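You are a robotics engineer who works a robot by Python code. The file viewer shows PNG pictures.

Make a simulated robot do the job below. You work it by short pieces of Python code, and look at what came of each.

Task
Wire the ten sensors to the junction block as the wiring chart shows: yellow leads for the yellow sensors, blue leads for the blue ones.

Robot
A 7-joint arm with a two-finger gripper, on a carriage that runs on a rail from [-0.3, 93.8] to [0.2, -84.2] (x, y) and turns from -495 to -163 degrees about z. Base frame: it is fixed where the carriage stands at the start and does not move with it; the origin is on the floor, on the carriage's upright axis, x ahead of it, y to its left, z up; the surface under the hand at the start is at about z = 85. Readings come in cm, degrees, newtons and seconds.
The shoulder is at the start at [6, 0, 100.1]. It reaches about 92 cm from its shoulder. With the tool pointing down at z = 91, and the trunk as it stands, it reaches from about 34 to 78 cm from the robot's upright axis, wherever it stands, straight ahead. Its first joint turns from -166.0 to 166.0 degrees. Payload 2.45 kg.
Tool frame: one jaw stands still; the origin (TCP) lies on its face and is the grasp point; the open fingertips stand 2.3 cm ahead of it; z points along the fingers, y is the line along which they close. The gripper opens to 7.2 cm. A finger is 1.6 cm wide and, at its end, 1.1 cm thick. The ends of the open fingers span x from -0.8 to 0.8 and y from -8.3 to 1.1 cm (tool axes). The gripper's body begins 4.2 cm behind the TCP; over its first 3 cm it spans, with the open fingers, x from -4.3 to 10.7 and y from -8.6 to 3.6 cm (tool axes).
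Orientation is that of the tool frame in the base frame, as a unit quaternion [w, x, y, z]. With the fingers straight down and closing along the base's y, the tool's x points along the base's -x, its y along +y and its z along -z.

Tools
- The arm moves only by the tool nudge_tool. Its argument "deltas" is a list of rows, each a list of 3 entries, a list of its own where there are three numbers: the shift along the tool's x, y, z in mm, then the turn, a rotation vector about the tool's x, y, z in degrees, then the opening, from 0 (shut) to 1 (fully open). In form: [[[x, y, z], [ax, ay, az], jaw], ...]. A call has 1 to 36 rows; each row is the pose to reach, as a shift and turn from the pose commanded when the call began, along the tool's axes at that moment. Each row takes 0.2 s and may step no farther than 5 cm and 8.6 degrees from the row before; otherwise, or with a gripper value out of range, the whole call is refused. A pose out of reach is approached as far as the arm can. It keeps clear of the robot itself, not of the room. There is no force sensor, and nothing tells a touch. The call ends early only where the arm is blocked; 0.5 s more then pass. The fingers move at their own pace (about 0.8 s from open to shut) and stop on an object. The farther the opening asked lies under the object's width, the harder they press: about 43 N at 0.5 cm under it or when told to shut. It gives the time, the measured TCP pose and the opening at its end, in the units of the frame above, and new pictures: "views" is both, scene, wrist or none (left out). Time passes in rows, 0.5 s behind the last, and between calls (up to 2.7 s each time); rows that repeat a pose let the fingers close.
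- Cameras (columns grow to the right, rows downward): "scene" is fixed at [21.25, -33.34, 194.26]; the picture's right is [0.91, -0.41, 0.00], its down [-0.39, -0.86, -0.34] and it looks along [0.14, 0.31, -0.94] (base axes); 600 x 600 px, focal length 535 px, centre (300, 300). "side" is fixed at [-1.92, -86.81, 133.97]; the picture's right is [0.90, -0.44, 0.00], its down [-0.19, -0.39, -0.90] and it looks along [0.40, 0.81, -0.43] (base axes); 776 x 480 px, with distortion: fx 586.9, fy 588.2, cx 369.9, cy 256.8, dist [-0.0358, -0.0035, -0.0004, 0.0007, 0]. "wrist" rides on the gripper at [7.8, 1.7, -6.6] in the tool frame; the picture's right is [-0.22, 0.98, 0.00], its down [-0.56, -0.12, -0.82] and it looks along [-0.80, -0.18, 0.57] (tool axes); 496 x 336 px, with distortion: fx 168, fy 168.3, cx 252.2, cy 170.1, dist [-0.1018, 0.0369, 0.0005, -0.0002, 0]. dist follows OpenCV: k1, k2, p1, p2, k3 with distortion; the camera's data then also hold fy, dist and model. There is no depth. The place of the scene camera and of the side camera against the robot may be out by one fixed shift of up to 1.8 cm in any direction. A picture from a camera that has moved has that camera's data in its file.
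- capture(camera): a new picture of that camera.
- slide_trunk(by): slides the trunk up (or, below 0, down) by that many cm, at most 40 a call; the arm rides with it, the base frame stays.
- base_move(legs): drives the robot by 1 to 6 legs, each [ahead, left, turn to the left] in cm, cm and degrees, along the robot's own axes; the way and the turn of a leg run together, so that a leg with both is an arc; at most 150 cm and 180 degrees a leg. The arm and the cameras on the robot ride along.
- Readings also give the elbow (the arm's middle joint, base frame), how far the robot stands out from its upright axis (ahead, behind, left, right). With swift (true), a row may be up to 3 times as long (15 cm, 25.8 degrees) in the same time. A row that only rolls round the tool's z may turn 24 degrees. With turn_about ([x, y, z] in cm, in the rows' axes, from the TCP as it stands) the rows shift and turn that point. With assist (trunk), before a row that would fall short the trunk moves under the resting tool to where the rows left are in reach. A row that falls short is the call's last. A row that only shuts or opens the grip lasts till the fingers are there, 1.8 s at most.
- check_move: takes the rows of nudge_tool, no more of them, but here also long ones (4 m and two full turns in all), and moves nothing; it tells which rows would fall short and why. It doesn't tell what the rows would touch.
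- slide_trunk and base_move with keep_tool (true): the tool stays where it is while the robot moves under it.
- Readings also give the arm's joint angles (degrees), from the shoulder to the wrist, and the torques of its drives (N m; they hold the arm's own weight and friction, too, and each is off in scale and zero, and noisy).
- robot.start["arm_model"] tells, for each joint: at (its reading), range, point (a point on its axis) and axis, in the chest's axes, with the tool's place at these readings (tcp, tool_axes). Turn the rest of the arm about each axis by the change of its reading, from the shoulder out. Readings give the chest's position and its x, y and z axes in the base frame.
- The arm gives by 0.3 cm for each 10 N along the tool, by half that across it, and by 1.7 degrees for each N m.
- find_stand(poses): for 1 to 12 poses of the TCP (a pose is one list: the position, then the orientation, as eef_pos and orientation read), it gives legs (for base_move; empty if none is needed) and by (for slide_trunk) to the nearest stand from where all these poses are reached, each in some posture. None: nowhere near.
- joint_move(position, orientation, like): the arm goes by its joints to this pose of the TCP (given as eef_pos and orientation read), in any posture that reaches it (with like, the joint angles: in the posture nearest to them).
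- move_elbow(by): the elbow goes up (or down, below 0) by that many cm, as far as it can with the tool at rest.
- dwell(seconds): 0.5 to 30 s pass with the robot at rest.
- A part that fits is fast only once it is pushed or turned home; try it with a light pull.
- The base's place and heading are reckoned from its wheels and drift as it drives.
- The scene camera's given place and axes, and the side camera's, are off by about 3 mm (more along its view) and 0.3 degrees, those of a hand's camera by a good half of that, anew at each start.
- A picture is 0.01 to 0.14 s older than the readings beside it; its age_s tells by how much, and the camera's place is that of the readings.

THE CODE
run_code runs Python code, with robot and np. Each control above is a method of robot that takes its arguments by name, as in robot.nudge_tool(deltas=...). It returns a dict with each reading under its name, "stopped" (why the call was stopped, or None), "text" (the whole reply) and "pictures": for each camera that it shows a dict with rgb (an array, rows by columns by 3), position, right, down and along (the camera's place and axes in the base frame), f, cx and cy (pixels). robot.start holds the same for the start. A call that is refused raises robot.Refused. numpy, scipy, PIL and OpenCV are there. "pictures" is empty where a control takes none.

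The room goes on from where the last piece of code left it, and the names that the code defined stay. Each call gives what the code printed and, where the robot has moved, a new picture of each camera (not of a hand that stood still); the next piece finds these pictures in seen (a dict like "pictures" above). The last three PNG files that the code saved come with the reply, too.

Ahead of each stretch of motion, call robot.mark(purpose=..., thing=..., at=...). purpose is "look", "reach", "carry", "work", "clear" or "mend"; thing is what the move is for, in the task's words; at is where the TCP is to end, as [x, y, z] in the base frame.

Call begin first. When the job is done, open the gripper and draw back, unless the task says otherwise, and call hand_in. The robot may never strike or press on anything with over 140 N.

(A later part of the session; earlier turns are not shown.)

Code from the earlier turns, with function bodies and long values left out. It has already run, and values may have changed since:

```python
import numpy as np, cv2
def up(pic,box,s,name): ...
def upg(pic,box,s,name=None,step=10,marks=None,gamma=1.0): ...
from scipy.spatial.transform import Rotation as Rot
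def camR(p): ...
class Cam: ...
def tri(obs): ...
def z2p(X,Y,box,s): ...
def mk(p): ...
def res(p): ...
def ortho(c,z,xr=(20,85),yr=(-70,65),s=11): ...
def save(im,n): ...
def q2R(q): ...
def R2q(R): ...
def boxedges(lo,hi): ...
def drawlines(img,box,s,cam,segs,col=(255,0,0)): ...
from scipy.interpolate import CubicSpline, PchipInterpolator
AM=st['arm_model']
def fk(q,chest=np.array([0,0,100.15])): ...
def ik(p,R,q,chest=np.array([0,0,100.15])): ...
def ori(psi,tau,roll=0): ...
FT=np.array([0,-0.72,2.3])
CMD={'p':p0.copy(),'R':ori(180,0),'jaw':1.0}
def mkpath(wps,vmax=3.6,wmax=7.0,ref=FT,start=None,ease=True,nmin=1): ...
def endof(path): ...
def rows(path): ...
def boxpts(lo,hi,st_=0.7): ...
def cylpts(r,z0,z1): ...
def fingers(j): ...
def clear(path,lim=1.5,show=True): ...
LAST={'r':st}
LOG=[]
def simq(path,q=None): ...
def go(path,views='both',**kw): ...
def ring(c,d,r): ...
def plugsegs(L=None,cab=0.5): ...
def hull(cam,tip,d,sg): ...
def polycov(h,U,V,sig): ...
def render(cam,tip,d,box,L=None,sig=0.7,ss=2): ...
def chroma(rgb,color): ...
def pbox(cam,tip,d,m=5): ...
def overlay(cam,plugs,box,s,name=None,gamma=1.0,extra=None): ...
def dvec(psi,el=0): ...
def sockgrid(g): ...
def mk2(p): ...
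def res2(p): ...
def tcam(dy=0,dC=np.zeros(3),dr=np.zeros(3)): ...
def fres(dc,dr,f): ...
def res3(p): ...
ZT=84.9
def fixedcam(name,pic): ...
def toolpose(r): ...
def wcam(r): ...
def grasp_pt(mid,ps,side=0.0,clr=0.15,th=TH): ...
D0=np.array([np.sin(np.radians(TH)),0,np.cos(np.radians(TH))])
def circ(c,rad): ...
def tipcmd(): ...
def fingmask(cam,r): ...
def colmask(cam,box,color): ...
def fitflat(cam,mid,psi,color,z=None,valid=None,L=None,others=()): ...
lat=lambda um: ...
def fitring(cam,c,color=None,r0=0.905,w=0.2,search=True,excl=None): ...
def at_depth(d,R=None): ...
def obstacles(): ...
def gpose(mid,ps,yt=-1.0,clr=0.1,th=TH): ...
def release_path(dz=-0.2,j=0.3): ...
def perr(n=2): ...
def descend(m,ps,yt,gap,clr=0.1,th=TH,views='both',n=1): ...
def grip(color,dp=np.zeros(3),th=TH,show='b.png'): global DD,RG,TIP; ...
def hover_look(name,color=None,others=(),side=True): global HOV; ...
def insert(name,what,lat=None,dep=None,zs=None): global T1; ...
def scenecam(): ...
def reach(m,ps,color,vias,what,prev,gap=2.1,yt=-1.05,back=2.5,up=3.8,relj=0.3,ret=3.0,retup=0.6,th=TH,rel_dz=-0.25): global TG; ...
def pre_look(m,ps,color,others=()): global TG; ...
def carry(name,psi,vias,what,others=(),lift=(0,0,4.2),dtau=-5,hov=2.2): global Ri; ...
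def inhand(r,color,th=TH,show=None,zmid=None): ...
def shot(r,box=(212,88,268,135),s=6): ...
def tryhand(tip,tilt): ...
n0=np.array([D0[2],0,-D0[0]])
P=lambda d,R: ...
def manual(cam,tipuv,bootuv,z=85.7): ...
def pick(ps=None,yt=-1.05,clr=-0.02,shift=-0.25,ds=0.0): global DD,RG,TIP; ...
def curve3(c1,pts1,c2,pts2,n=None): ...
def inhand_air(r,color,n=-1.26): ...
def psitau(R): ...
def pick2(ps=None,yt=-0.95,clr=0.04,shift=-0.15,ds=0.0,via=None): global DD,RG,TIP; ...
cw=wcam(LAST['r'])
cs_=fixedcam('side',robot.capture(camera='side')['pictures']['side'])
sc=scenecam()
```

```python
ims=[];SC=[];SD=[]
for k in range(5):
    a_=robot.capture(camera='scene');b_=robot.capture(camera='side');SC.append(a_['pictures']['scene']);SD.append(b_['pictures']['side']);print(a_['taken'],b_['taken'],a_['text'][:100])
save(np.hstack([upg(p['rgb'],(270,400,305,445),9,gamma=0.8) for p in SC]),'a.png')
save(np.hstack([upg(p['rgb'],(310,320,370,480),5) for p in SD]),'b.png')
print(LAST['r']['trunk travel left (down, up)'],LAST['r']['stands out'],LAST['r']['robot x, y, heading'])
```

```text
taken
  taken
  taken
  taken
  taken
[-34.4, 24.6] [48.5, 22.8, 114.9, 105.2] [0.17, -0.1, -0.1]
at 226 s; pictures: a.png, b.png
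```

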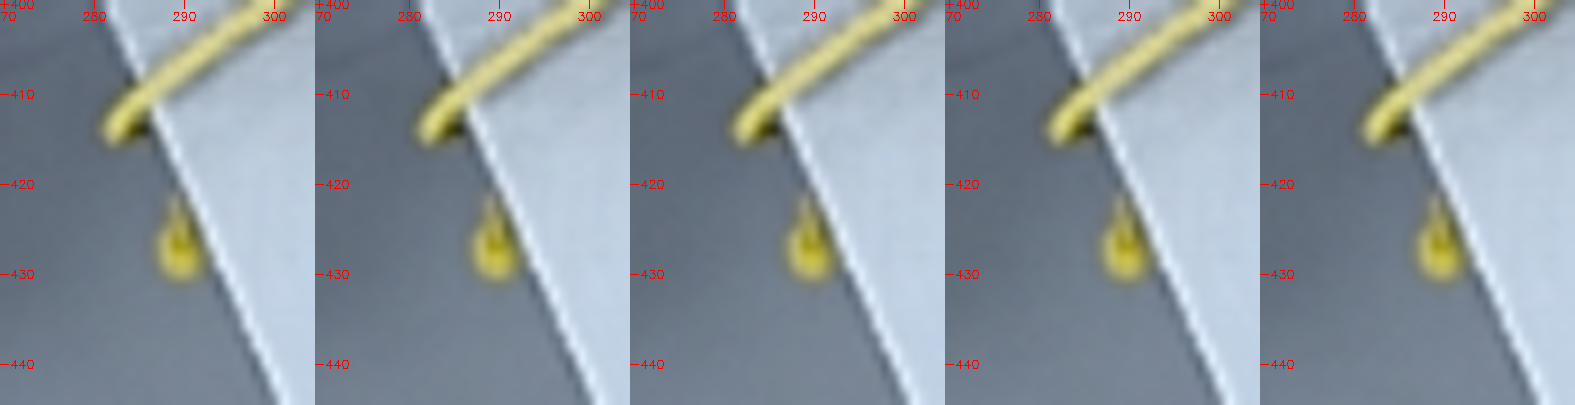

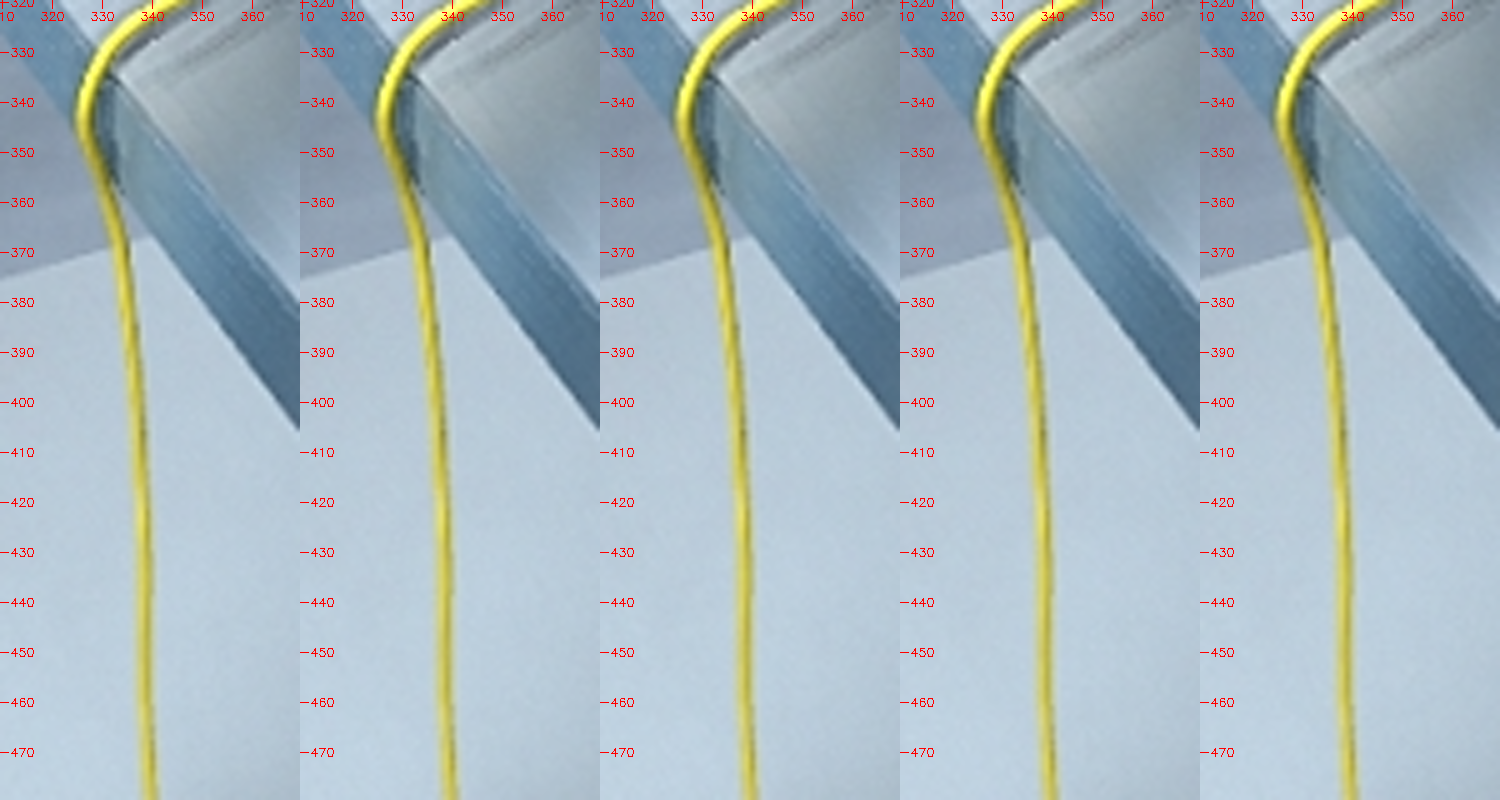

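```python
sc=fixedcam('scene',SC[-1]);cs_=fixedcam('side',SD[-1])
for z in (65,60,57,55,52,50,47): 
    p=sc.onz((289.5,427.0),z);print(z,p,cs_.proj(p),sc.onz((289.0,422.5),z+3),cs_.proj(sc.onz((289.0,422.5),z+3)))
print(tri([(sc,(282.0,413.6)),(cs_,(326.2,341))]), sc.onz((286.5,411),85.1),cs_.onz((333,335),84.9))
# table edge lower rim
for uv in [(333,335),(332.5,358),(370,406),(370,381)]:
    r_=cs_.ray(uv);t=(25.5-cs_.C[0])/r_[0];print(uv,cs_.C+t*r_)
for uv in [(326.2,341),(330,356),(333.5,370),(337,400),(338.5,440),(339.8,479)]:
    r_=cs_.ray(uv);t=(-20.3-cs_.C[1])/r_[1];print(uv,cs_.C+t*r_)
save(upg(cs_.rgb,(0,150,500,480),2.6,step=20),'a.png');save(upg(sc.rgb,(0,250,380,600),3,step=20,gamma=0.7),'b.png')
```

```text
65 [ 25.59  -19.733  65.   ] [337.645 439.044] [ 25.8   -19.094  68.   ] [336.763 421.897]
60 [ 25.751 -19.181  60.   ] [338.011 459.45 ] [ 25.973 -18.504  63.   ] [337.127 442.793]
57 [ 25.848 -18.849  57.   ] [338.222 471.139] [ 26.077 -18.149  60.   ] [337.338 454.754]
55 [ 25.912 -18.629  55.   ] [338.36  478.713] [ 26.146 -17.913  58.   ] [337.476 462.501]
52 [ 26.009 -18.297  52.   ] [338.562 489.76 ] [ 26.25  -17.558  55.   ] [337.677 473.794]
50 [ 26.073 -18.077  50.   ] [338.694 496.922] [ 26.32  -17.322  53.   ] [337.809 481.113]
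47 [ 26.17  -17.745  47.   ] [338.887 507.375] [ 26.424 -16.967  50.   ] [338.002 491.79 ]
[ 24.69  -18.754  83.649] [ 25.667 -18.855  85.1  ] [ 25.518 -19.491  84.9  ]
(333, 335) [ 25.5   -19.537  84.932]
(332.5, 358) [ 25.5   -19.011  80.498]
(370, 406) [ 25.5   -31.827  80.925]
(370, 381) [ 25.5   -31.842  85.065]
(326.2, 341) [ 24.096 -20.3    84.756]
(330, 356) [ 24.599 -20.3    81.964]
(333.5, 370) [ 25.076 -20.3    79.273]
(337, 400) [ 25.479 -20.3    73.449]
(338.5, 440) [ 25.503 -20.3    65.308]
(339.8, 479) [ 25.496 -20.3    56.706]
at 226 s; pictures: a.png, b.png
```

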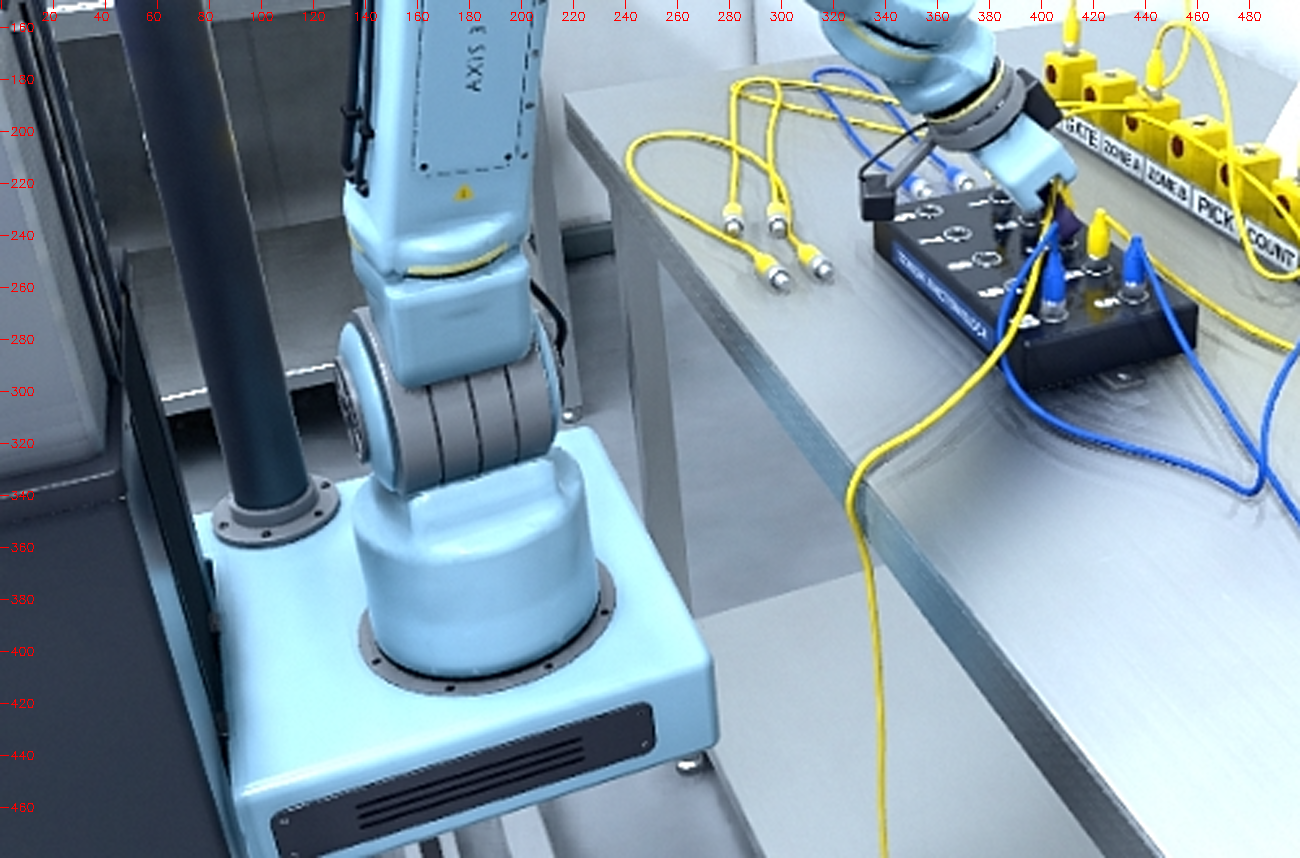

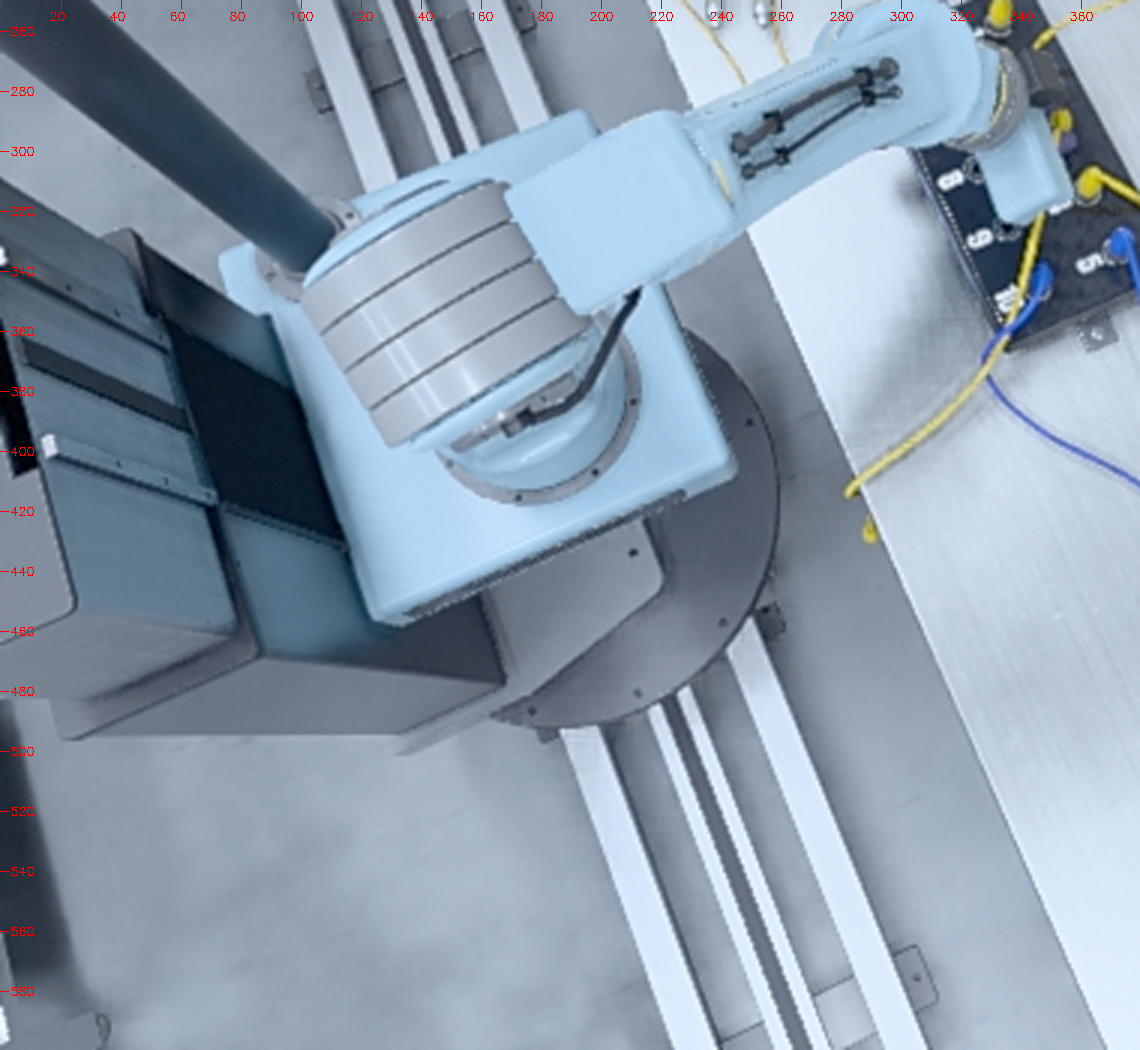

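```python
_ob0=obstacles
def obstacles():
    ob=_ob0();ob['table']=((25.4,-62,80.3),(100,55,ZT));ob['platform']=((-14,-13.5,55),(17,13.5,69.5));return ob
def armclear(path,Qs=None):
    Qs=simq(path) if Qs is None else Qs;ch=np.array(LAST['r']['chest position']);lo,hi=np.array(obstacles()['table']);best=(99,0)
    for k,q in enumerate(Qs):
        pp,RR,pts,axs=fk(q,ch);seg=np.vstack([np.linspace(pts[1],pts[3],8),np.linspace(pts[3],pts[4],3),np.linspace(pts[4],pts[5],8)])
        d=np.linalg.norm(np.maximum(np.maximum(lo-seg,seg-hi),0),axis=1).min()
        if d<best[0]:best=(round(d,1),k)
    return best
M=np.array([26.0,-18.6,52.5]);PS=228
def airpose(M,R,yt=-1.3,n=-1.15,ax=1.6): return M-R@(ax*D0+n*n0+np.array([0,yt,0]))+R@FT
Ra=ori(PS,-35);g=airpose(M,Ra,-1.5);J=3.0/7.2
rel=release_path(-0.25,0.3);e0=endof(rel);f0=e0['p']+e0['R']@FT
pre=g+6*dvec(PS)+np.array([0,0,3.0])
a=mkpath([(f0-3.0*e0['R'][:,2]+np.array([0,0,0.8]),e0['R'],0.3),((39,-13,100),ori(180,-28),0.3),((24,-28,97),ori(195,-25),J),((16.5,-29,82),ori(208,-28),J),(pre,Ra,J)],start=e0,vmax=4.2)
clear(a[2:],4);print(robot.check_move(deltas=rows((rel+a)[:36]))['text']);Q=simq(rel+a);print(Q[::3].round(0),Q[-1].round(0),armclear(rel+a,Q))
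b=mkpath([(g,Ra,J)],start=endof(a));clear(b,4);Q2=simq(b,Q[-1]);print(Q2[-1].round(0),armclear(b,Q2),fk(Q2[-1],np.array(LAST['r']['chest position']))[2].round(0))
```

```text
rows 22 near: {('fing', 'plug_3'): (4.0, 0)}
would fall short: row 17, 18, 19, 20, 21, 22, 23, 24, 25, 26, 27 (row 17: the arm would meet the robot's body; short by 3.8 cm and 3.0 degrees; another posture of the arm reaches the last pose; with assist the robot looks for a place from which the rows are in reach)
[[ -96.  -16.  -87.  134.  -72.   28.   59.]
 [ -92.  -16.  -81.  133.  -70.   30.   57.]
 [ -73.  -32.  -56.  128.  -65.   57.   30.]
 [ -62.  -47.  -52.  125.  -65.   74.    0.]
 [ -51.  -58.  -54.  122.  -68.   87.  -27.]
 [ -41.  -70.  -57.  128.  -72.   93.  -50.]
 [ -37.  -82.  -70.  136.  -80.   89.  -60.]
 [ -38.  -92.  -88.  140.  -92.   83.  -67.]
 [ -42. -102. -105.  139. -106.   77.  -70.]] [ -44. -105. -110.  138. -109.   75.  -71.] (np.float64(14.7), 24)
rows 4 near: {}
[ -50. -111. -114.  140. -121.   74.  -59.] (np.float64(14.0), 2) [[  6.  -0.  69.]
 [  6.  -0.  86.]
 [ -1.  -9.  82.]
 [-15. -31.  70.]
 [ -4. -32.  68.]
 [ 17. -26.  69.]
 [ 20. -23.  63.]]
at 226 s; pictures: scene, wrist, side
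```

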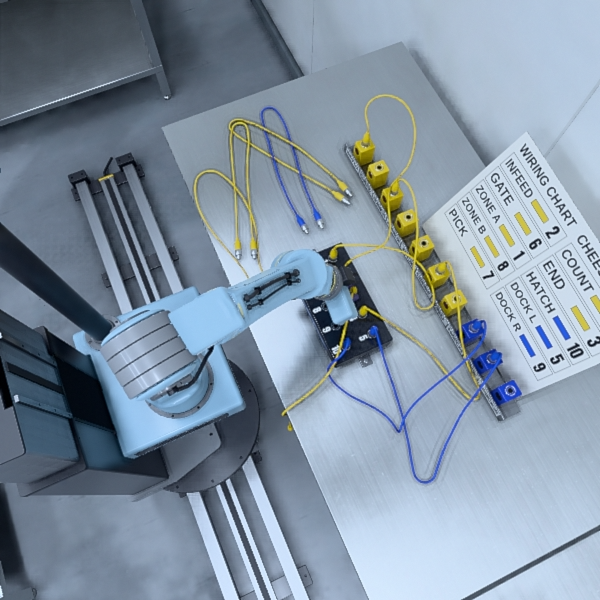

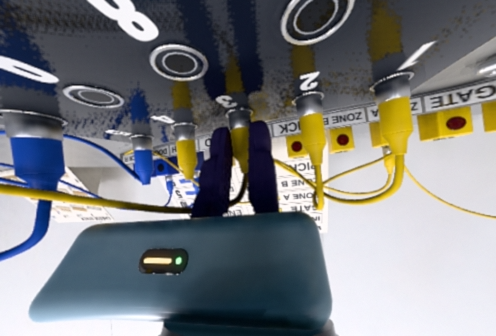

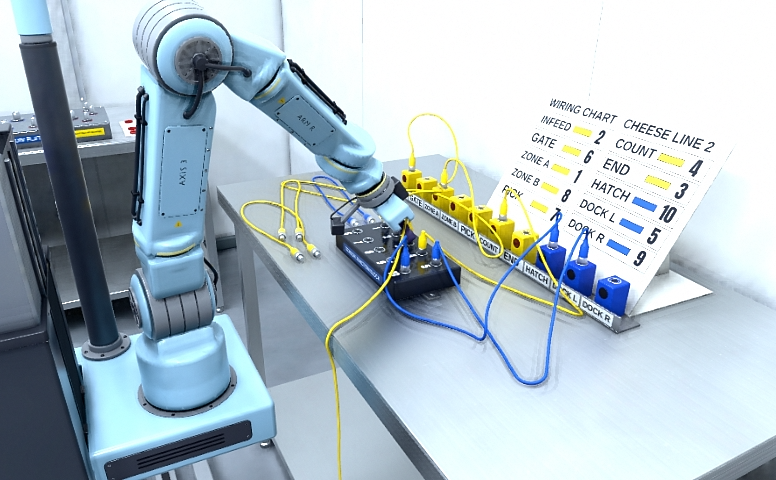

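```python
ch=np.array(LAST['r']['chest position']);RNG=np.array(AM['range'])
def family(p,R,q0,n=60,step=4):
    q=ik(p,R,q0,ch);out=[q]
    for sgn in (1,-1):
        qq=q.copy();prev=None;lst=[]
        for k in range(n):
            pp,RR,pts,axs=fk(qq,ch);Jm=np.vstack([np.cross(axs,pp-pts).T/30,axs.T]);v=np.linalg.svd(Jm)[2][-1]
            v=v*(sgn*np.sign(v[0]) if prev is None else np.sign(v@prev));prev=v
            qq=ik(p,R,qq+step*v,ch)
            if (qq<RNG[:,0]).any() or (qq>RNG[:,1]).any():break
            lst.append(qq)
        out=out+lst if sgn>0 else lst[::-1]+out
    return np.array(out)
for PS in (215,230,245):
    Ra=ori(PS,-35);g=airpose(M,Ra,-1.5);p=g-Ra@FT
    F=family(p,Ra,[80,70,0,138,0,-40,0],step=10)
    print(PS)
    for q in F[::2]:
        pts=fk(q,ch)[2];print(q.round(0),'elbow',pts[3].round(0),pts[4].round(0),'wrist',pts[5].round(0),armclear(None,[q])[0])
```

```text
215
[   8.  104.  -59.  144.    9. -164.   60.] elbow [44. -9. 75.] [ 36. -16.  71.] wrist [ 16. -24.  69.] 0.8
[  10.  101.  -57.  144.   -2. -153.   48.] elbow [ 44. -10.  76.] [ 36. -17.  73.] wrist [ 16. -24.  69.] 0.0
[  13.   97.  -54.  144.  -12. -141.   36.] elbow [ 44. -12.  79.] [ 36. -18.  74.] wrist [ 16. -24.  69.] 0.0
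[  16.   93.  -51.  144.  -22. -129.   25.] elbow [ 44. -14.  82.] [ 36. -19.  76.] wrist [ 16. -24.  69.] 0.0
[  21.   87.  -46.  144.  -30. -117.   15.] elbow [ 43. -17.  85.] [ 35. -21.  79.] wrist [ 16. -24.  69.] 0.0
[  27.   82.  -41.  144.  -37. -104.    5.] elbow [ 41. -21.  89.] [ 34. -24.  81.] wrist [ 16. -24.  69.] 0.0
[ 34.  77. -34. 144. -43. -92.  -4.] elbow [ 38. -24.  92.] [ 32. -26.  84.] wrist [ 16. -24.  69.] 0.0
[ 42.  72. -26. 144. -47. -79. -13.] elbow [ 35. -28.  95.] [ 29. -29.  86.] wrist [ 16. -24.  69.] 0.0
[ 51.  69. -17. 144. -50. -67. -21.] elbow [ 30. -31.  97.] [ 26. -31.  87.] wrist [ 16. -24.  69.] 0.6
[ 60.  67.  -8. 144. -51. -55. -30.] elbow [ 25. -34.  99.] [ 23. -33.  88.] wrist [ 16. -24.  69.] 3.6
[ 70.  66.   1. 144. -50. -44. -40.] elbow [ 20. -36.  99.] [ 19. -34.  88.] wrist [ 16. -24.  69.] 6.7
[ 78.  67.  10. 144. -45. -35. -52.] elbow [ 15. -38.  98.] [ 16. -36.  88.] wrist [ 16. -24.  69.] 9.6
[ 85.  69.  17. 144. -37. -28. -65.] elbow [ 10. -39.  97.] [ 13. -36.  87.] wrist [ 16. -24.  69.] 11.4
[ 91.  70.  22. 144. -27. -23. -80.] elbow [  7. -40.  96.] [ 11. -37.  86.] wrist [ 16. -24.  69.] 12.5
[ 95.  72.  26. 144. -15. -21. -94.] elbow [  5. -40.  95.] [  9. -37.  86.] wrist [ 16. -24.  69.] 13.3
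[  98.   74.   29.  144.   -2.  -19. -108.] elbow [  2. -40.  94.] [  7. -37.  85.] wrist [ 16. -24.  69.] 13.9
[ 101.   76.   32.  144.   12.  -19. -123.] elbow [  0. -40.  93.] [  6. -37.  84.] wrist [ 16. -24.  69.] 14.3
[ 104.   78.   35.  144.   25.  -21. -136.] elbow [ -2. -40.  92.] [  5. -37.  83.] wrist [ 16. -24.  69.] 14.6
[ 108.   80.   39.  144.   39.  -23. -150.] elbow [ -4. -39.  90.] [  3. -37.  82.] wrist [ 16. -24.  69.] 14.9
[ 112.   84.   43.  144.   52.  -28. -162.] elbow [ -7. -39.  88.] [  1. -36.  80.] wrist [ 16. -24.  69.] 14.9
[ 117.   89.   48.  144.   64.  -36. -172.] elbow [-10. -38.  84.] [ -1. -35.  78.] wrist [ 16. -24.  69.] 14.9
230
[   7.  106.  -63.  139.    1. -163.   50.] elbow [44. -8. 74.] [ 37. -16.  71.] wrist [ 17. -26.  69.] 1.4
[   8.  103.  -61.  139.  -11. -152.   38.] elbow [44. -9. 75.] [ 37. -17.  72.] wrist [ 17. -26.  69.] 0.3
[  11.   99.  -59.  139.  -21. -140.   27.] elbow [ 45. -11.  78.] [ 37. -18.  74.] wrist [ 17. -26.  69.] 0.0
[  14.   94.  -55.  139.  -31. -128.   17.] elbow [ 44. -13.  81.] [ 37. -19.  76.] wrist [ 17. -26.  69.] 0.0
[  18.   88.  -50.  139.  -40. -115.    8.] elbow [ 44. -16.  85.] [ 36. -21.  79.] wrist [ 17. -26.  69.] 0.0
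[  24.   82.  -45.  139.  -47. -102.   -1.] elbow [ 42. -19.  89.] [ 35. -23.  81.] wrist [ 17. -26.  69.] 0.0
[ 30.  77. -38. 139. -54. -89.  -8.] elbow [ 40. -22.  93.] [ 34. -26.  84.] wrist [ 17. -26.  69.] 0.0
[ 38.  72. -30. 139. -60. -76. -15.] elbow [ 36. -26.  96.] [ 31. -28.  86.] wrist [ 17. -26.  69.] 0.0
[ 47.  68. -21. 139. -64. -63. -21.] elbow [ 32. -29.  98.] [ 28. -31.  88.] wrist [ 17. -26.  69.] 0.1
[ 56.  65. -11. 139. -68. -50. -27.] elbow [ 27. -32. 100.] [ 25. -33.  89.] wrist [ 17. -26.  69.] 1.9
[ 66.  64.  -1. 139. -70. -38. -34.] elbow [ 22. -35. 100.] [ 21. -34.  89.] wrist [ 17. -26.  69.] 4.9
[ 75.  65.   9. 139. -71. -26. -41.] elbow [ 16. -37. 100.] [ 18. -36.  89.] wrist [ 17. -26.  69.] 7.9
[ 84.  67.  17. 139. -66. -15. -52.] elbow [ 12. -38.  99.] [ 14. -37.  88.] wrist [ 17. -26.  69.] 9.8
[ 88.  68.  22. 139. -56. -10. -66.] elbow [  9. -39.  98.] [ 12. -37.  88.] wrist [ 17. -26.  69.] 10.7
[ 91.  69.  25. 139. -43.  -7. -81.] elbow [  7. -39.  97.] [ 11. -37.  87.] wrist [ 17. -26.  69.] 11.2
[ 92.  70.  26. 139. -30.  -6. -95.] elbow [  6. -39.  97.] [ 11. -38.  87.] wrist [ 17. -26.  69.] 11.5
[  93.   70.   27.  139.  -16.   -5. -110.] elbow [  6. -40.  97.] [ 10. -38.  87.] wrist [ 17. -26.  69.] 11.7
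[  94.   71.   28.  139.   -2.   -5. -124.] elbow [  5. -40.  96.] [ 10. -38.  86.] wrist [ 17. -26.  69.] 11.9
[  95.   71.   29.  139.   12.   -5. -138.] elbow [  5. -40.  96.] [  9. -38.  86.] wrist [ 17. -26.  69.] 12.0
[  96.   72.   30.  139.   26.   -5. -152.] elbow [  4. -40.  96.] [  9. -38.  86.] wrist [ 17. -26.  69.] 12.2
[  97.   72.   31.  139.   40.   -6. -166.] elbow [  3. -40.  95.] [  9. -38.  86.] wrist [ 17. -26.  69.] 12.4
245
[   5.  108.  -67.  135.   -7. -162.   40.] elbow [44. -7. 72.] [ 38. -15.  70.] wrist [ 20. -28.  69.] 2.1
[   6.  105.  -65.  135.  -18. -151.   29.] elbow [44. -8. 74.] [ 38. -16.  71.] wrist [ 20. -28.  69.] 1.0
[   8.  101.  -62.  135.  -29. -139.   18.] elbow [45. -9. 77.] [ 38. -17.  73.] wrist [ 20. -28.  69.] 0.0
[  11.   95.  -59.  135.  -39. -126.    9.] elbow [ 45. -11.  80.] [ 38. -18.  76.] wrist [ 20. -28.  69.] 0.0
[  15.   89.  -54.  135.  -48. -113.    1.] elbow [ 44. -14.  84.] [ 38. -20.  78.] wrist [ 20. -28.  69.] 0.0
[  20.   83.  -48.  135.  -56. -100.   -6.] elbow [ 43. -17.  88.] [ 37. -22.  81.] wrist [ 20. -28.  69.] 0.0
[ 26.  77. -41. 135. -64. -86. -12.] elbow [ 41. -20.  92.] [ 36. -25.  84.] wrist [ 20. -28.  69.] 0.0
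[ 34.  72. -33. 135. -71. -73. -17.] elbow [ 38. -24.  96.] [ 33. -27.  86.] wrist [ 20. -28.  69.] 0.0
[ 42.  67. -23. 135. -77. -60. -21.] elbow [ 34. -27.  98.] [ 31. -30.  88.] wrist [ 20. -28.  69.] 0.0
[ 52.  65. -14. 135. -83. -47. -24.] elbow [ 29. -31. 100.] [ 27. -32.  89.] wrist [ 20. -28.  69.] 0.2
[ 61.  63.  -3. 135. -91. -35. -25.] elbow [ 24. -33. 101.] [ 24. -34.  90.] wrist [ 20. -28.  69.] 2.7
[  70.   64.    6.  135. -100.  -24.  -22.] elbow [ 19. -36. 101.] [ 20. -36.  90.] wrist [ 20. -28.  69.] 5.1
[  77.   65.   14.  135. -112.  -16.  -15.] elbow [ 15. -37. 100.] [ 18. -37.  89.] wrist [ 20. -28.  69.] 6.8
[  81.   66.   18.  135. -127.  -11.   -4.] elbow [ 13. -38.  99.] [ 16. -37.  89.] wrist [ 20. -28.  69.] 7.7
[  84.   67.   21.  135. -141.   -9.    9.] elbow [ 12. -38.  99.] [ 15. -37.  89.] wrist [ 20. -28.  69.] 8.2
[  85.   67.   23.  135. -156.   -8.   23.] elbow [ 11. -39.  99.] [ 14. -38.  88.] wrist [ 20. -28.  69.] 8.5
at 226 s; pictures: none, as the robot has not moved
```

```python
PS=218;Ra=ori(PS,-35);g=airpose(M,Ra,-1.5);pre=g+6*dvec(PS)+np.array([0,0,3.0])
qg=ik(g-Ra@FT,Ra,[88,70,20,143,-35,-22,-70],ch)
top=np.array([15.0,-30,93]);Rt=ori(212,-30)
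st={'p':g-Ra@FT,'R':Ra,'jaw':J}
b=mkpath([(pre,Ra,J),((15.5,-29,72),ori(215,-32),J),(top,Rt,J)],start=st,vmax=4.2);clear(b,5);Qb=simq(b,qg)
for q in Qb: print(q.round(0),fk(q,ch)[2][3].round(0),armclear(None,[q])[0])
qt=Qb[-1]
# joint move from above the block
rel=release_path(-0.25,0.3);e0=endof(rel);f0=e0['p']+e0['R']@FT
a=mkpath([(f0-3.0*e0['R'][:,2]+np.array([0,0,0.8]),e0['R'],0.3),((41,-6,101),ori(178,-32),J)],start=e0)
qa=simq(rel+a)[-1];print(qa.round(0))
for u in np.linspace(0,1,11):
    q=qa+(qt-qa)*u;p_,R_,pts,_=fk(q,ch);print(round(u,1),(p_+R_@FT).round(1),psitau(R_),R_[:,1].round(2),pts[3].round(0),clear([(p_,R_,J)],5,False))
```

```text
rows 14 near: {('flange', 'platform'): (4.84, 0)}
[ 90.  69.  20. 143. -39. -20. -72.] [  7. -39.  98.] 12.6
[ 96.  67.  22. 143. -45. -14. -72.] [  3. -39.  99.] 14.8
[108.  65.  29. 142. -53.  -2. -73.] [ -4. -37. 101.] 16.5
[119.  63.  40. 141. -57.  12. -76.] [-10. -34. 102.] 16.9
[127.  62.  49. 140. -55.  23. -82.] [-14. -31. 103.] 17.5
[133.  59.  57. 139. -51.  32. -87.] [-16. -28. 105.] 18.4
[138.  56.  65. 138. -47.  39. -91.] [-17. -26. 107.] 19.1
[142.  53.  72. 137. -43.  46. -94.] [-18. -23. 110.] 19.4
[146.  50.  79. 135. -40.  52. -97.] [-18. -21. 112.] 19.4
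[150.  47.  85. 133. -37.  58. -99.] [-18. -18. 114.] 19.4
[ 154.   44.   91.  130.  -35.   65. -102.] [-18. -16. 115.] 19.4
[ 157.   42.   97.  126.  -33.   72. -104.] [-17. -14. 117.] 19.4
[ 159.   41.  100.  123.  -32.   76. -105.] [-17. -13. 117.] 19.4
[ 160.   40.  102.  122.  -32.   78. -105.] [-17. -12. 118.] 19.4
[-71. -35. -49. 126. -65.  63.  26.]
0.0 [ 41.  -6. 101.] (178, -32) [ 0.03  1.   -0.  ] [  2. -21. 121.] {}
0.1 [ 38.4  -8.5 103.7] (177, -32) [ 0.05  0.97 -0.25] [ -3. -13. 124.] {}
0.2 [ 37.2 -10.1 103.4] (180, -26) [ 0.    0.9  -0.44] [ -3.  -5. 126.] {}
0.3 [ 36.9 -12.4 100.7] (188, -9) [-0.11  0.84 -0.53] [  1.  -0. 127.] {}
0.4 [ 36.3 -15.7  96.4] (196, 9) [-0.24  0.85 -0.47] [  7.   0. 127.] {}
0.5 [ 34.6 -19.3  91.6] (201, 18) [-0.34  0.9  -0.29] [ 11.  -3. 127.] {('fing', 'block'): (4.78, 0)}
0.6 [ 31.9 -22.5  87.6] (202, 18) [-0.37  0.93 -0.05] [ 12.  -9. 126.] {('fing', 'table'): (2.35, 0)}
0.7 [ 28.6 -24.9  85.3] (203, 11) [-0.39  0.91  0.16] [  9. -15. 124.] {('body', 'table'): (4.99, 0), ('fing', 'table'): (-0.33, 0)}
0.8 [ 25.1 -27.   85.4] (207, -3) [-0.44  0.86  0.27] [  2. -18. 122.] {('body', 'table'): (4.53, 0), ('fing', 'table'): (-0.46, 0)}
0.9 [ 20.8 -28.9  88. ] (211, -19) [-0.51  0.84  0.21] [ -8. -18. 120.] {('fing', 'table'): (3.47, 0)}
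1.0 [ 15. -30.  93.] (212, -30) [-0.53  0.85 -0.  ] [-17. -12. 118.] {}
at 226 s; pictures: none, as the robot has not moved
```

```python
ql=ik(pre-Ra@FT,Ra,[96,67,22,143,-45,-14,-72],ch);F=family(pre-Ra@FT,Ra,ql,n=8,step=8)
for q in F: print(q.round(0),fk(q,ch)[2][3].round(0),armclear(None,[q])[0])
```

```text
[ 87.  60.   8. 142. -76. -27. -34.] [  8. -37. 103.] 14.8
[ 91.  60.  12. 142. -77. -22. -37.] [  6. -37. 103.] 15.3
[ 95.  61.  16. 142. -76. -17. -40.] [  4. -37. 102.] 15.7
[ 98.  62.  20. 142. -75. -13. -44.] [  2. -37. 102.] 16.0
[101.  63.  23. 142. -72. -10. -49.] [  0. -38. 101.] 16.2
[103.  64.  25. 142. -68.  -8. -55.] [ -1. -37. 101.] 16.3
[104.  64.  26. 142. -63.  -6. -61.] [ -1. -37. 101.] 16.4
[105.  65.  27. 142. -57.  -5. -66.] [ -2. -37. 100.] 16.4
[105.  65.  27. 142. -52.  -4. -72.] [ -2. -37. 100.] 16.4
[106.  65.  28. 142. -47.  -4. -78.] [ -3. -37. 100.] 16.4
[106.  65.  28. 142. -41.  -4. -84.] [ -3. -37. 100.] 16.4
[106.  66.  29. 142. -35.  -3. -90.] [ -3. -37. 100.] 16.4
[107.  66.  29. 142. -30.  -3. -95.] [ -3. -37. 100.] 16.4
[ 107.   66.   29.  142.  -24.   -3. -101.] [ -3. -37. 100.] 16.4
[ 107.   66.   29.  142.  -19.   -3. -107.] [ -3. -37. 100.] 16.4
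[ 107.   66.   30.  142.  -13.   -3. -112.] [ -3. -37. 100.] 16.4
[ 107.   66.   30.  142.   -7.   -3. -118.] [ -4. -37. 100.] 16.4
at 226 s; pictures: none, as the robot has not moved
```

```python
ql=F[1];print(ql)
def jpath(qs,j,vmax=4.2,wmax=7.0,start=None):
    qs=np.array(qs);T=np.r_[0,np.cumsum(np.linalg.norm(np.diff(qs,axis=0),axis=1))];f=PchipInterpolator(T,qs);w=[]
    for t in np.linspace(0,T[-1],13)[1:]:
        p_,R_,_,_=fk(f(t),ch);w.append((p_+R_@FT,R_,j))
    return mkpath(w,vmax=vmax,wmax=wmax,start=start)
qt=ql+np.array([4,-52,0,-10,0,0,0.]);qm=ql+np.array([8,-26,0,-2,0,0,0.])
pt,Rt,pts,_=fk(qt,ch);print(pt,psitau(Rt),Rt[:,2],pts[3])
b=jpath([qt,qm,ql],J,start={'p':pt,'R':Rt,'jaw':J});clear(b,6);Qb=simq(b,qt)
for k,q in enumerate(Qb): print(q.round(0),fk(q,ch)[2][3].round(0),armclear(None,[q])[0],(b[k][0]+b[k][1]@FT).round(1))
c=mkpath([(g,Ra,J)],start=endof(b));Qc=simq(c,Qb[-1]);print(Qc[-1].round(0),fk(Qc[-1],ch)[2][3:5].round(0),armclear(c,Qc));clear(c,5)
a=mkpath([(f0-3.0*e0['R'][:,2]+np.array([0,0,0.8]),e0['R'],0.3),((42,-4,101.5),ori(176,-32),J)],start=e0)
qa=simq(rel+a)[-1];print(qa.round(0))
for u in np.linspace(0,1,11):
    q=qa+(qt-qa)*u;p_,R_,pts,_=fk(q,ch);print(round(u,1),(p_+R_@FT).round(1),psitau(R_),R_[:,1].round(2),pts[3].round(0),clear([(p_,R_,J)],5,False))
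```

```text
[ 91.083  60.443  12.327 142.029 -76.676 -21.873 -37.053]
[ 17.245 -43.906  90.774] (234, 18) [ 0.419 -0.591 -0.689] [  6.012  -9.778 125.76 ]
rows 14 near: {}
[ 95.   9.  12. 132. -77. -22. -37.] [  6. -10. 126.] 19.4 [ 18.3 -45.4  88.8]
[ 96.  12.  12. 133. -77. -22. -37.] [  6. -12. 125.] 19.4 [ 17.7 -45.   86.5]
[ 96.  15.  11. 135. -77. -22. -37.] [  5. -14. 124.] 19.4 [ 16.9 -44.1  83. ]
[ 97.  19.  11. 136. -77. -22. -37.] [  5. -17. 123.] 19.4 [ 16.3 -42.9  79.5]
[ 97.  23.  10. 138. -77. -23. -37.] [  4. -19. 122.] 19.4 [ 15.9 -41.3  76. ]
[ 97.  27.  10. 139. -77. -23. -36.] [  4. -22. 121.] 19.2 [ 15.8 -39.5  72.7]
[ 97.  32.  10. 140. -77. -23. -36.] [  4. -25. 119.] 18.8 [ 15.9 -37.5  69.5]
[ 97.  37.  10. 140. -77. -24. -36.] [  3. -27. 116.] 18.6 [ 16.2 -35.3  66.4]
[ 96.  42.  10. 141. -77. -24. -36.] [  3. -30. 114.] 18.2 [ 16.9 -32.9  63.6]
[ 95.  47.  10. 141. -77. -24. -36.] [  4. -32. 111.] 17.5 [ 17.8 -30.2  61. ]
[ 94.  51.  11. 142. -77. -23. -36.] [  4. -34. 109.] 16.8 [ 18.9 -27.4  58.8]
[ 92.  56.  11. 142. -77. -23. -36.] [  5. -36. 106.] 16.0 [ 20.  -24.4  56.9]
[ 91.  59.  12. 142. -77. -23. -37.] [  6. -37. 104.] 15.4 [ 20.7 -22.4  55.7]
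[ 90.  60.  12. 142. -77. -23. -37.] [  7. -37. 103.] 15.2 [ 20.9 -21.6  55.2]
[ 78.  67.  10. 143. -49. -32. -51.] [[ 15. -38.  99.]
 [ 16. -36.  88.]] (np.float64(9.5), 3)
rows 4 near: {('flange', 'platform'): (4.62, 3)}
[-73. -31. -49. 125. -64.  63.  30.]
0.0 [ 42.   -4.  101.5] (176, -32) [ 0.07  1.   -0.  ] [  3. -19. 122.] {}
0.1 [ 42.5  -8.8 103.6] (176, -39) [ 0.07  0.98 -0.17] [ -1. -15. 124.] {}
0.2 [ 42.5 -13.4 105.1] (176, -44) [ 0.07  0.93 -0.36] [ -3. -10. 125.] {}
0.3 [ 42.2 -18.  105.7] (177, -47) [ 0.05  0.84 -0.54] [ -3.  -6. 126.] {}
0.4 [ 41.4 -22.6 105.3] (181, -46) [-0.02  0.73 -0.68] [ -1.  -2. 126.] {}
0.5 [ 40.1 -27.4 103.9] (190, -38) [-0.11  0.63 -0.77] [  2.  -0. 127.] {}
0.6 [ 37.8 -32.3 101.7] (203, -21) [-0.23  0.55 -0.8 ] [  4.  -0. 127.] {}
0.7 [ 34.4 -36.9  98.9] (215, 0) [-0.35  0.49 -0.8 ] [  7.  -1. 127.] {}
0.8 [ 30.  -40.9  95.7] (224, 12) [-0.45  0.46 -0.76] [  8.  -4. 127.] {}
0.9 [ 24.6 -43.8  92.5] (230, 17) [-0.53  0.44 -0.73] [  8.  -7. 126.] {}
1.0 [ 18.6 -45.6  89.7] (234, 18) [-0.57  0.42 -0.71] [  6. -10. 126.] {}
at 226 s; pictures: none, as the robot has not moved
```

```python
def R2q(R): x,y_,z,w=Rot.from_matrix(R).as_quat();return [float(w),float(x),float(y_),float(z)]
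def jmove(q):
    p_,R_,_,_=fk(q,np.array(LAST['r']['chest position']))
    r=robot.joint_move(position=[float(v) for v in p_],orientation=R2q(R_),like=[float(v) for v in q]);LAST['r']=r
    CMD.update({'p':p_,'R':R_});print(r['clock'],'err',np.array(r['eef_pos'])-p_,np.degrees(Rot.from_matrix(q2R(r['orientation'])@R_.T).as_rotvec()).round(2),r['joint angles'],r['elbow'],r['chest position'],r['stopped']);return r
robot.mark(purpose='clear',thing='yellow lead for END (port 3 end)',at=[float(v) for v in a[-1][0]])
clear(a[2:]);go(rel+a,views='none')
robot.mark(purpose='mend',thing="yellow lead for END: fetch the end that slid off the table's edge",at=[float(v) for v in g-Ra@FT])
r=jmove(qt)
```

```text
rows 4 near: {}
t 228.4 pos [ 40.74  -3.19 103.29] err [-0.094  0.007 -0.161] rot [ 0.12  0.17 -0.14] gap 3.02 q [-72.6, -31.1, -49.3, 124.7, -63.8, 62.8, 30.0] tq [-0.51, 5.35, 2.26, -7.69, -0.51, -0.72, 0.32] chest 86.19 
236.9 err [-0.045  0.116 -0.044] [ 0.08 -0.31  0.09] [90.0, 8.4, 6.7, 132.0, -76.4, -23.2, -36.3] [6.52, -9.43, 125.83] [0.04, -0.07, 86.19] None
at 237 s; pictures: scene, wrist, side
```

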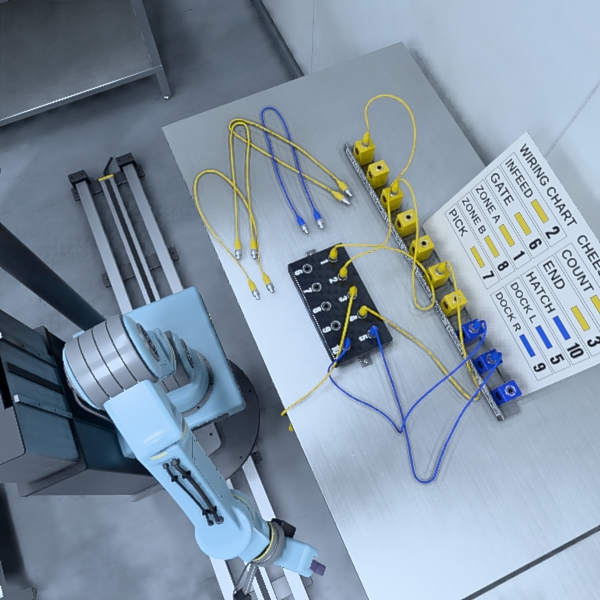

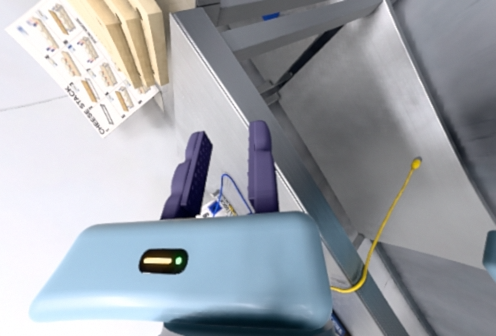

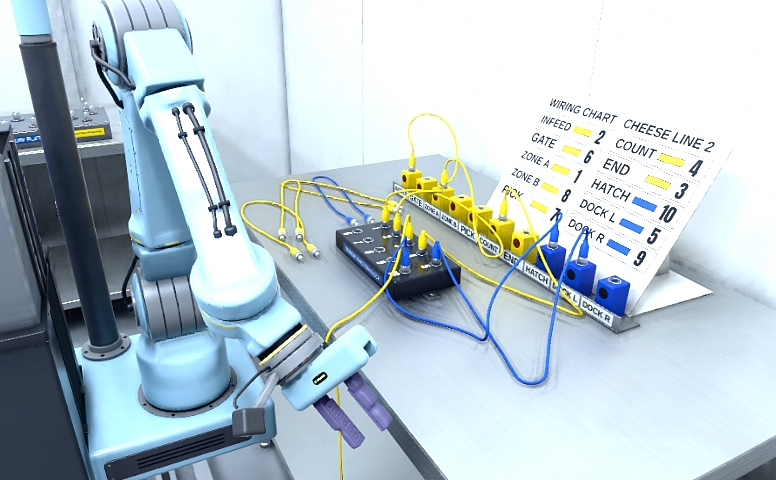

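```python
def now():
    r=dict(LAST['r']);r['pictures']={'wrist':robot.capture(camera='wrist')['pictures']['wrist']};LAST['r']=r;return r
r=now();cw=wcam(r);sc=scenecam();CWTOP=cw
save(upg(cw.rgb,(230,0,496,336),4,step=20),'a.png');save(np.hstack([upg(cw.rgb,(395,145,435,190),12),upg(sc.rgb,(270,400,305,445),12,gamma=0.8)]),'b.png')
print(tri([(cw,(416.5,164)),(sc,(290.5,427.5))]))
b=jpath([qt,qm,ql],J);Qb=simq(b);print(Qb[-1].round(0),armclear(b,Qb));c=mkpath([(g,Ra,J)],start=endof(b));Qc=simq(c,Qb[-1]);print(Qc[-1].round(0),fk(Qc[-1],ch)[2][3:5].round(0),armclear(c,Qc))
print(robot.check_move(deltas=rows(b+c))['text'])
```

```text
[ 26.268 -18.471  51.206]
[ 87.  60.   8. 142. -76. -27. -34.] (np.float64(14.8), 13)
[ 77.  67.   9. 143. -51. -34. -49.] [[ 16. -38.  99.]
 [ 17. -36.  88.]] (np.float64(8.9), 3)
every row is in reach
at 237 s; pictures: scene, wrist, side, a.png, b.png
```

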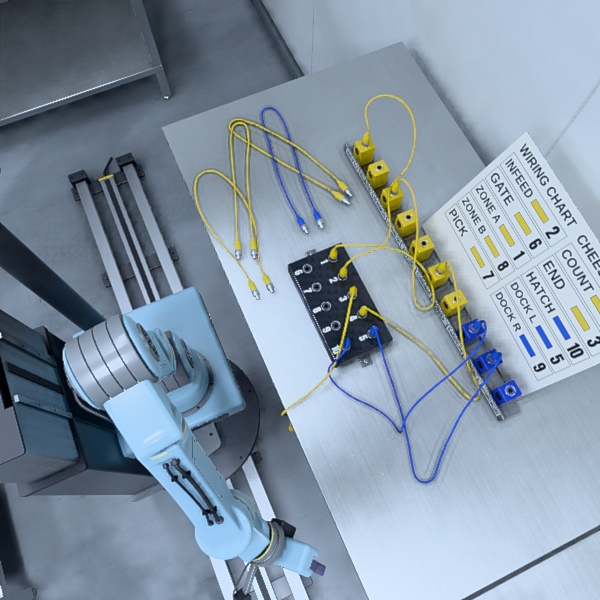

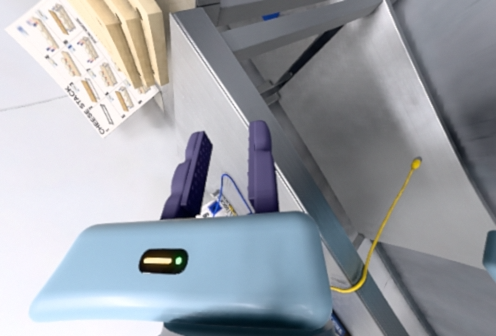

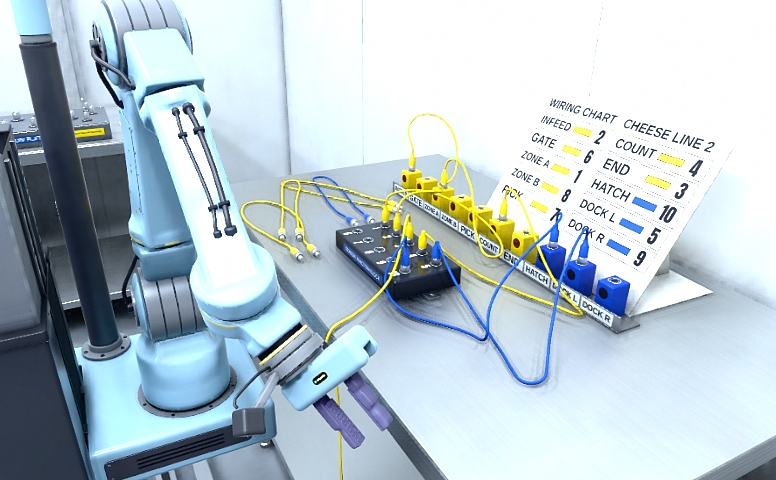

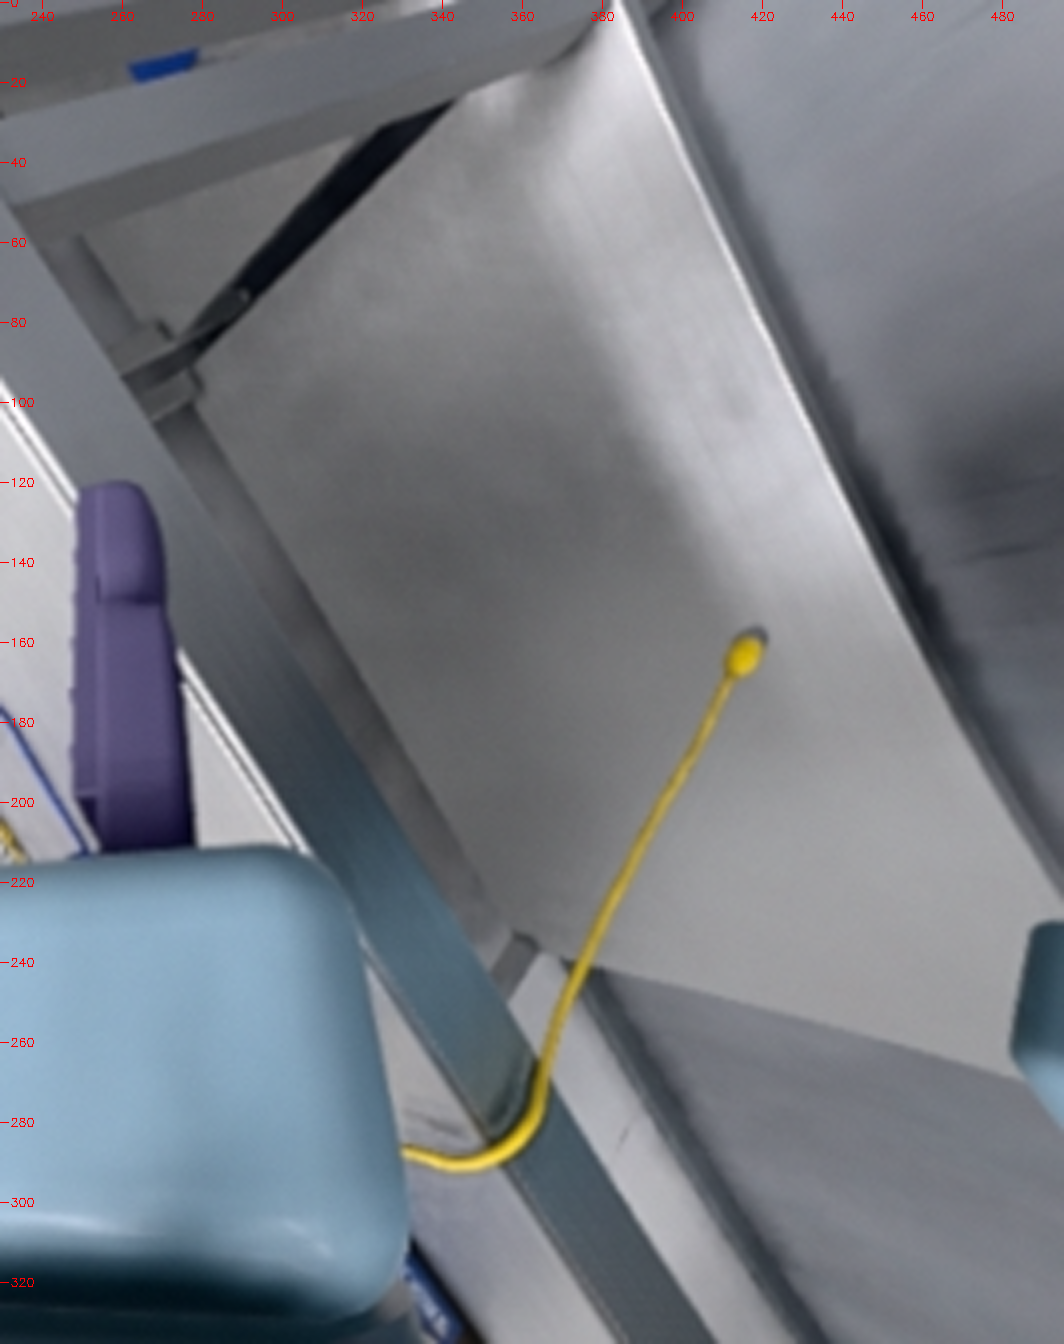

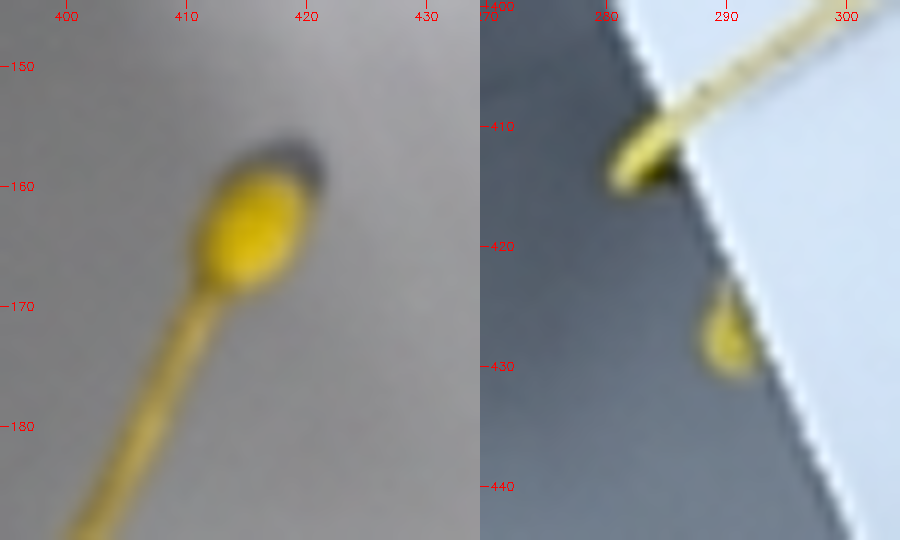

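```python
M=np.array([26.25,-18.5,50.8]);q0=np.array(LAST['r']['joint angles'])
for PS in (210,214,218):
  for dq in (8,16):
    Ra=ori(PS,-35);g=airpose(M,Ra,-1.5);pre=g+4.5*dvec(PS)+np.array([0,0,2.5])
    ql=ik(pre-Ra@FT,Ra,[91,62,12,142,-77,-22,-37],ch);qm=(q0+ql)/2+np.array([dq,0,0,2,0,0,0])
    b=jpath([q0,qm,ql],J);Qb=simq(b);c=mkpath([(g,Ra,J)],start=endof(b));Qc=simq(c,Qb[-1]);print(PS,dq,Qb[:,3].max().round(),Qc[-1].round(0),armclear(c,Qc),clear(b+c,5,False))
PS=212;Ra=ori(PS,-35);g=airpose(M,Ra,-1.5);pre=g+4.5*dvec(PS)+np.array([0,0,2.5])
ql=ik(pre-Ra@FT,Ra,[91,62,12,142,-77,-22,-37],ch);qm=(q0+ql)/2+np.array([9,0,0,2,0,0,0]);b=jpath([q0,qm,ql],J);c=mkpath([(g,Ra,J)],start=endof(b))
t=robot.check_move(deltas=rows(b+c))['text'];print(t)
if 'every row' in t:
    r=go(b);cw=wcam(r);CWL=cw;overlay(cw,[(M-np.array([0,0,2.8]),np.array([0,0,-1.]))],(165,20,315,200),5,'a.png')
```

```text
210 8 145.0 [ 76.  71.   8. 143. -38. -42. -51.] (np.float64(8.8), 2) {('body', 'platform'): (4.86, 17), ('flange', 'platform'): (3.76, 17), ('wrist', 'platform'): (3.74, 17)}
210 16 145.0 [ 76.  71.   8. 143. -39. -42. -51.] (np.float64(8.7), 2) {('body', 'platform'): (4.86, 18), ('flange', 'platform'): (3.76, 18), ('wrist', 'platform'): (3.74, 18)}
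214 8 143.0 [ 76.  70.   8. 142. -44. -38. -51.] (np.float64(8.5), 2) {('flange', 'platform'): (4.21, 17), ('wrist', 'platform'): (4.5, 17)}
214 16 143.0 [ 76.  70.   8. 142. -44. -38. -50.] (np.float64(8.5), 2) {('flange', 'platform'): (4.21, 18), ('wrist', 'platform'): (4.5, 18)}
218 8 141.0 [ 76.  69.   8. 141. -49. -35. -50.] (np.float64(8.4), 2) {('flange', 'platform'): (4.65, 17)}
218 16 141.0 [ 76.  69.   8. 141. -49. -35. -50.] (np.float64(8.4), 2) {('flange', 'platform'): (4.65, 18)}
every row is in reach
t 240.3 pos [ 20.57 -20.2   54.81] err [-0.094  0.022 -0.09 ] rot [-0.16  0.08  0.09] gap 3.02 q [84.7, 64.9, 7.5, 143.7, -54.5, -33.0, -47.9] tq [0.18, -17.18, -0.1, 4.05, -0.4, -0.73, 0.27] chest 86.15
at 240 s; pictures: scene, wrist, side, a.png
```

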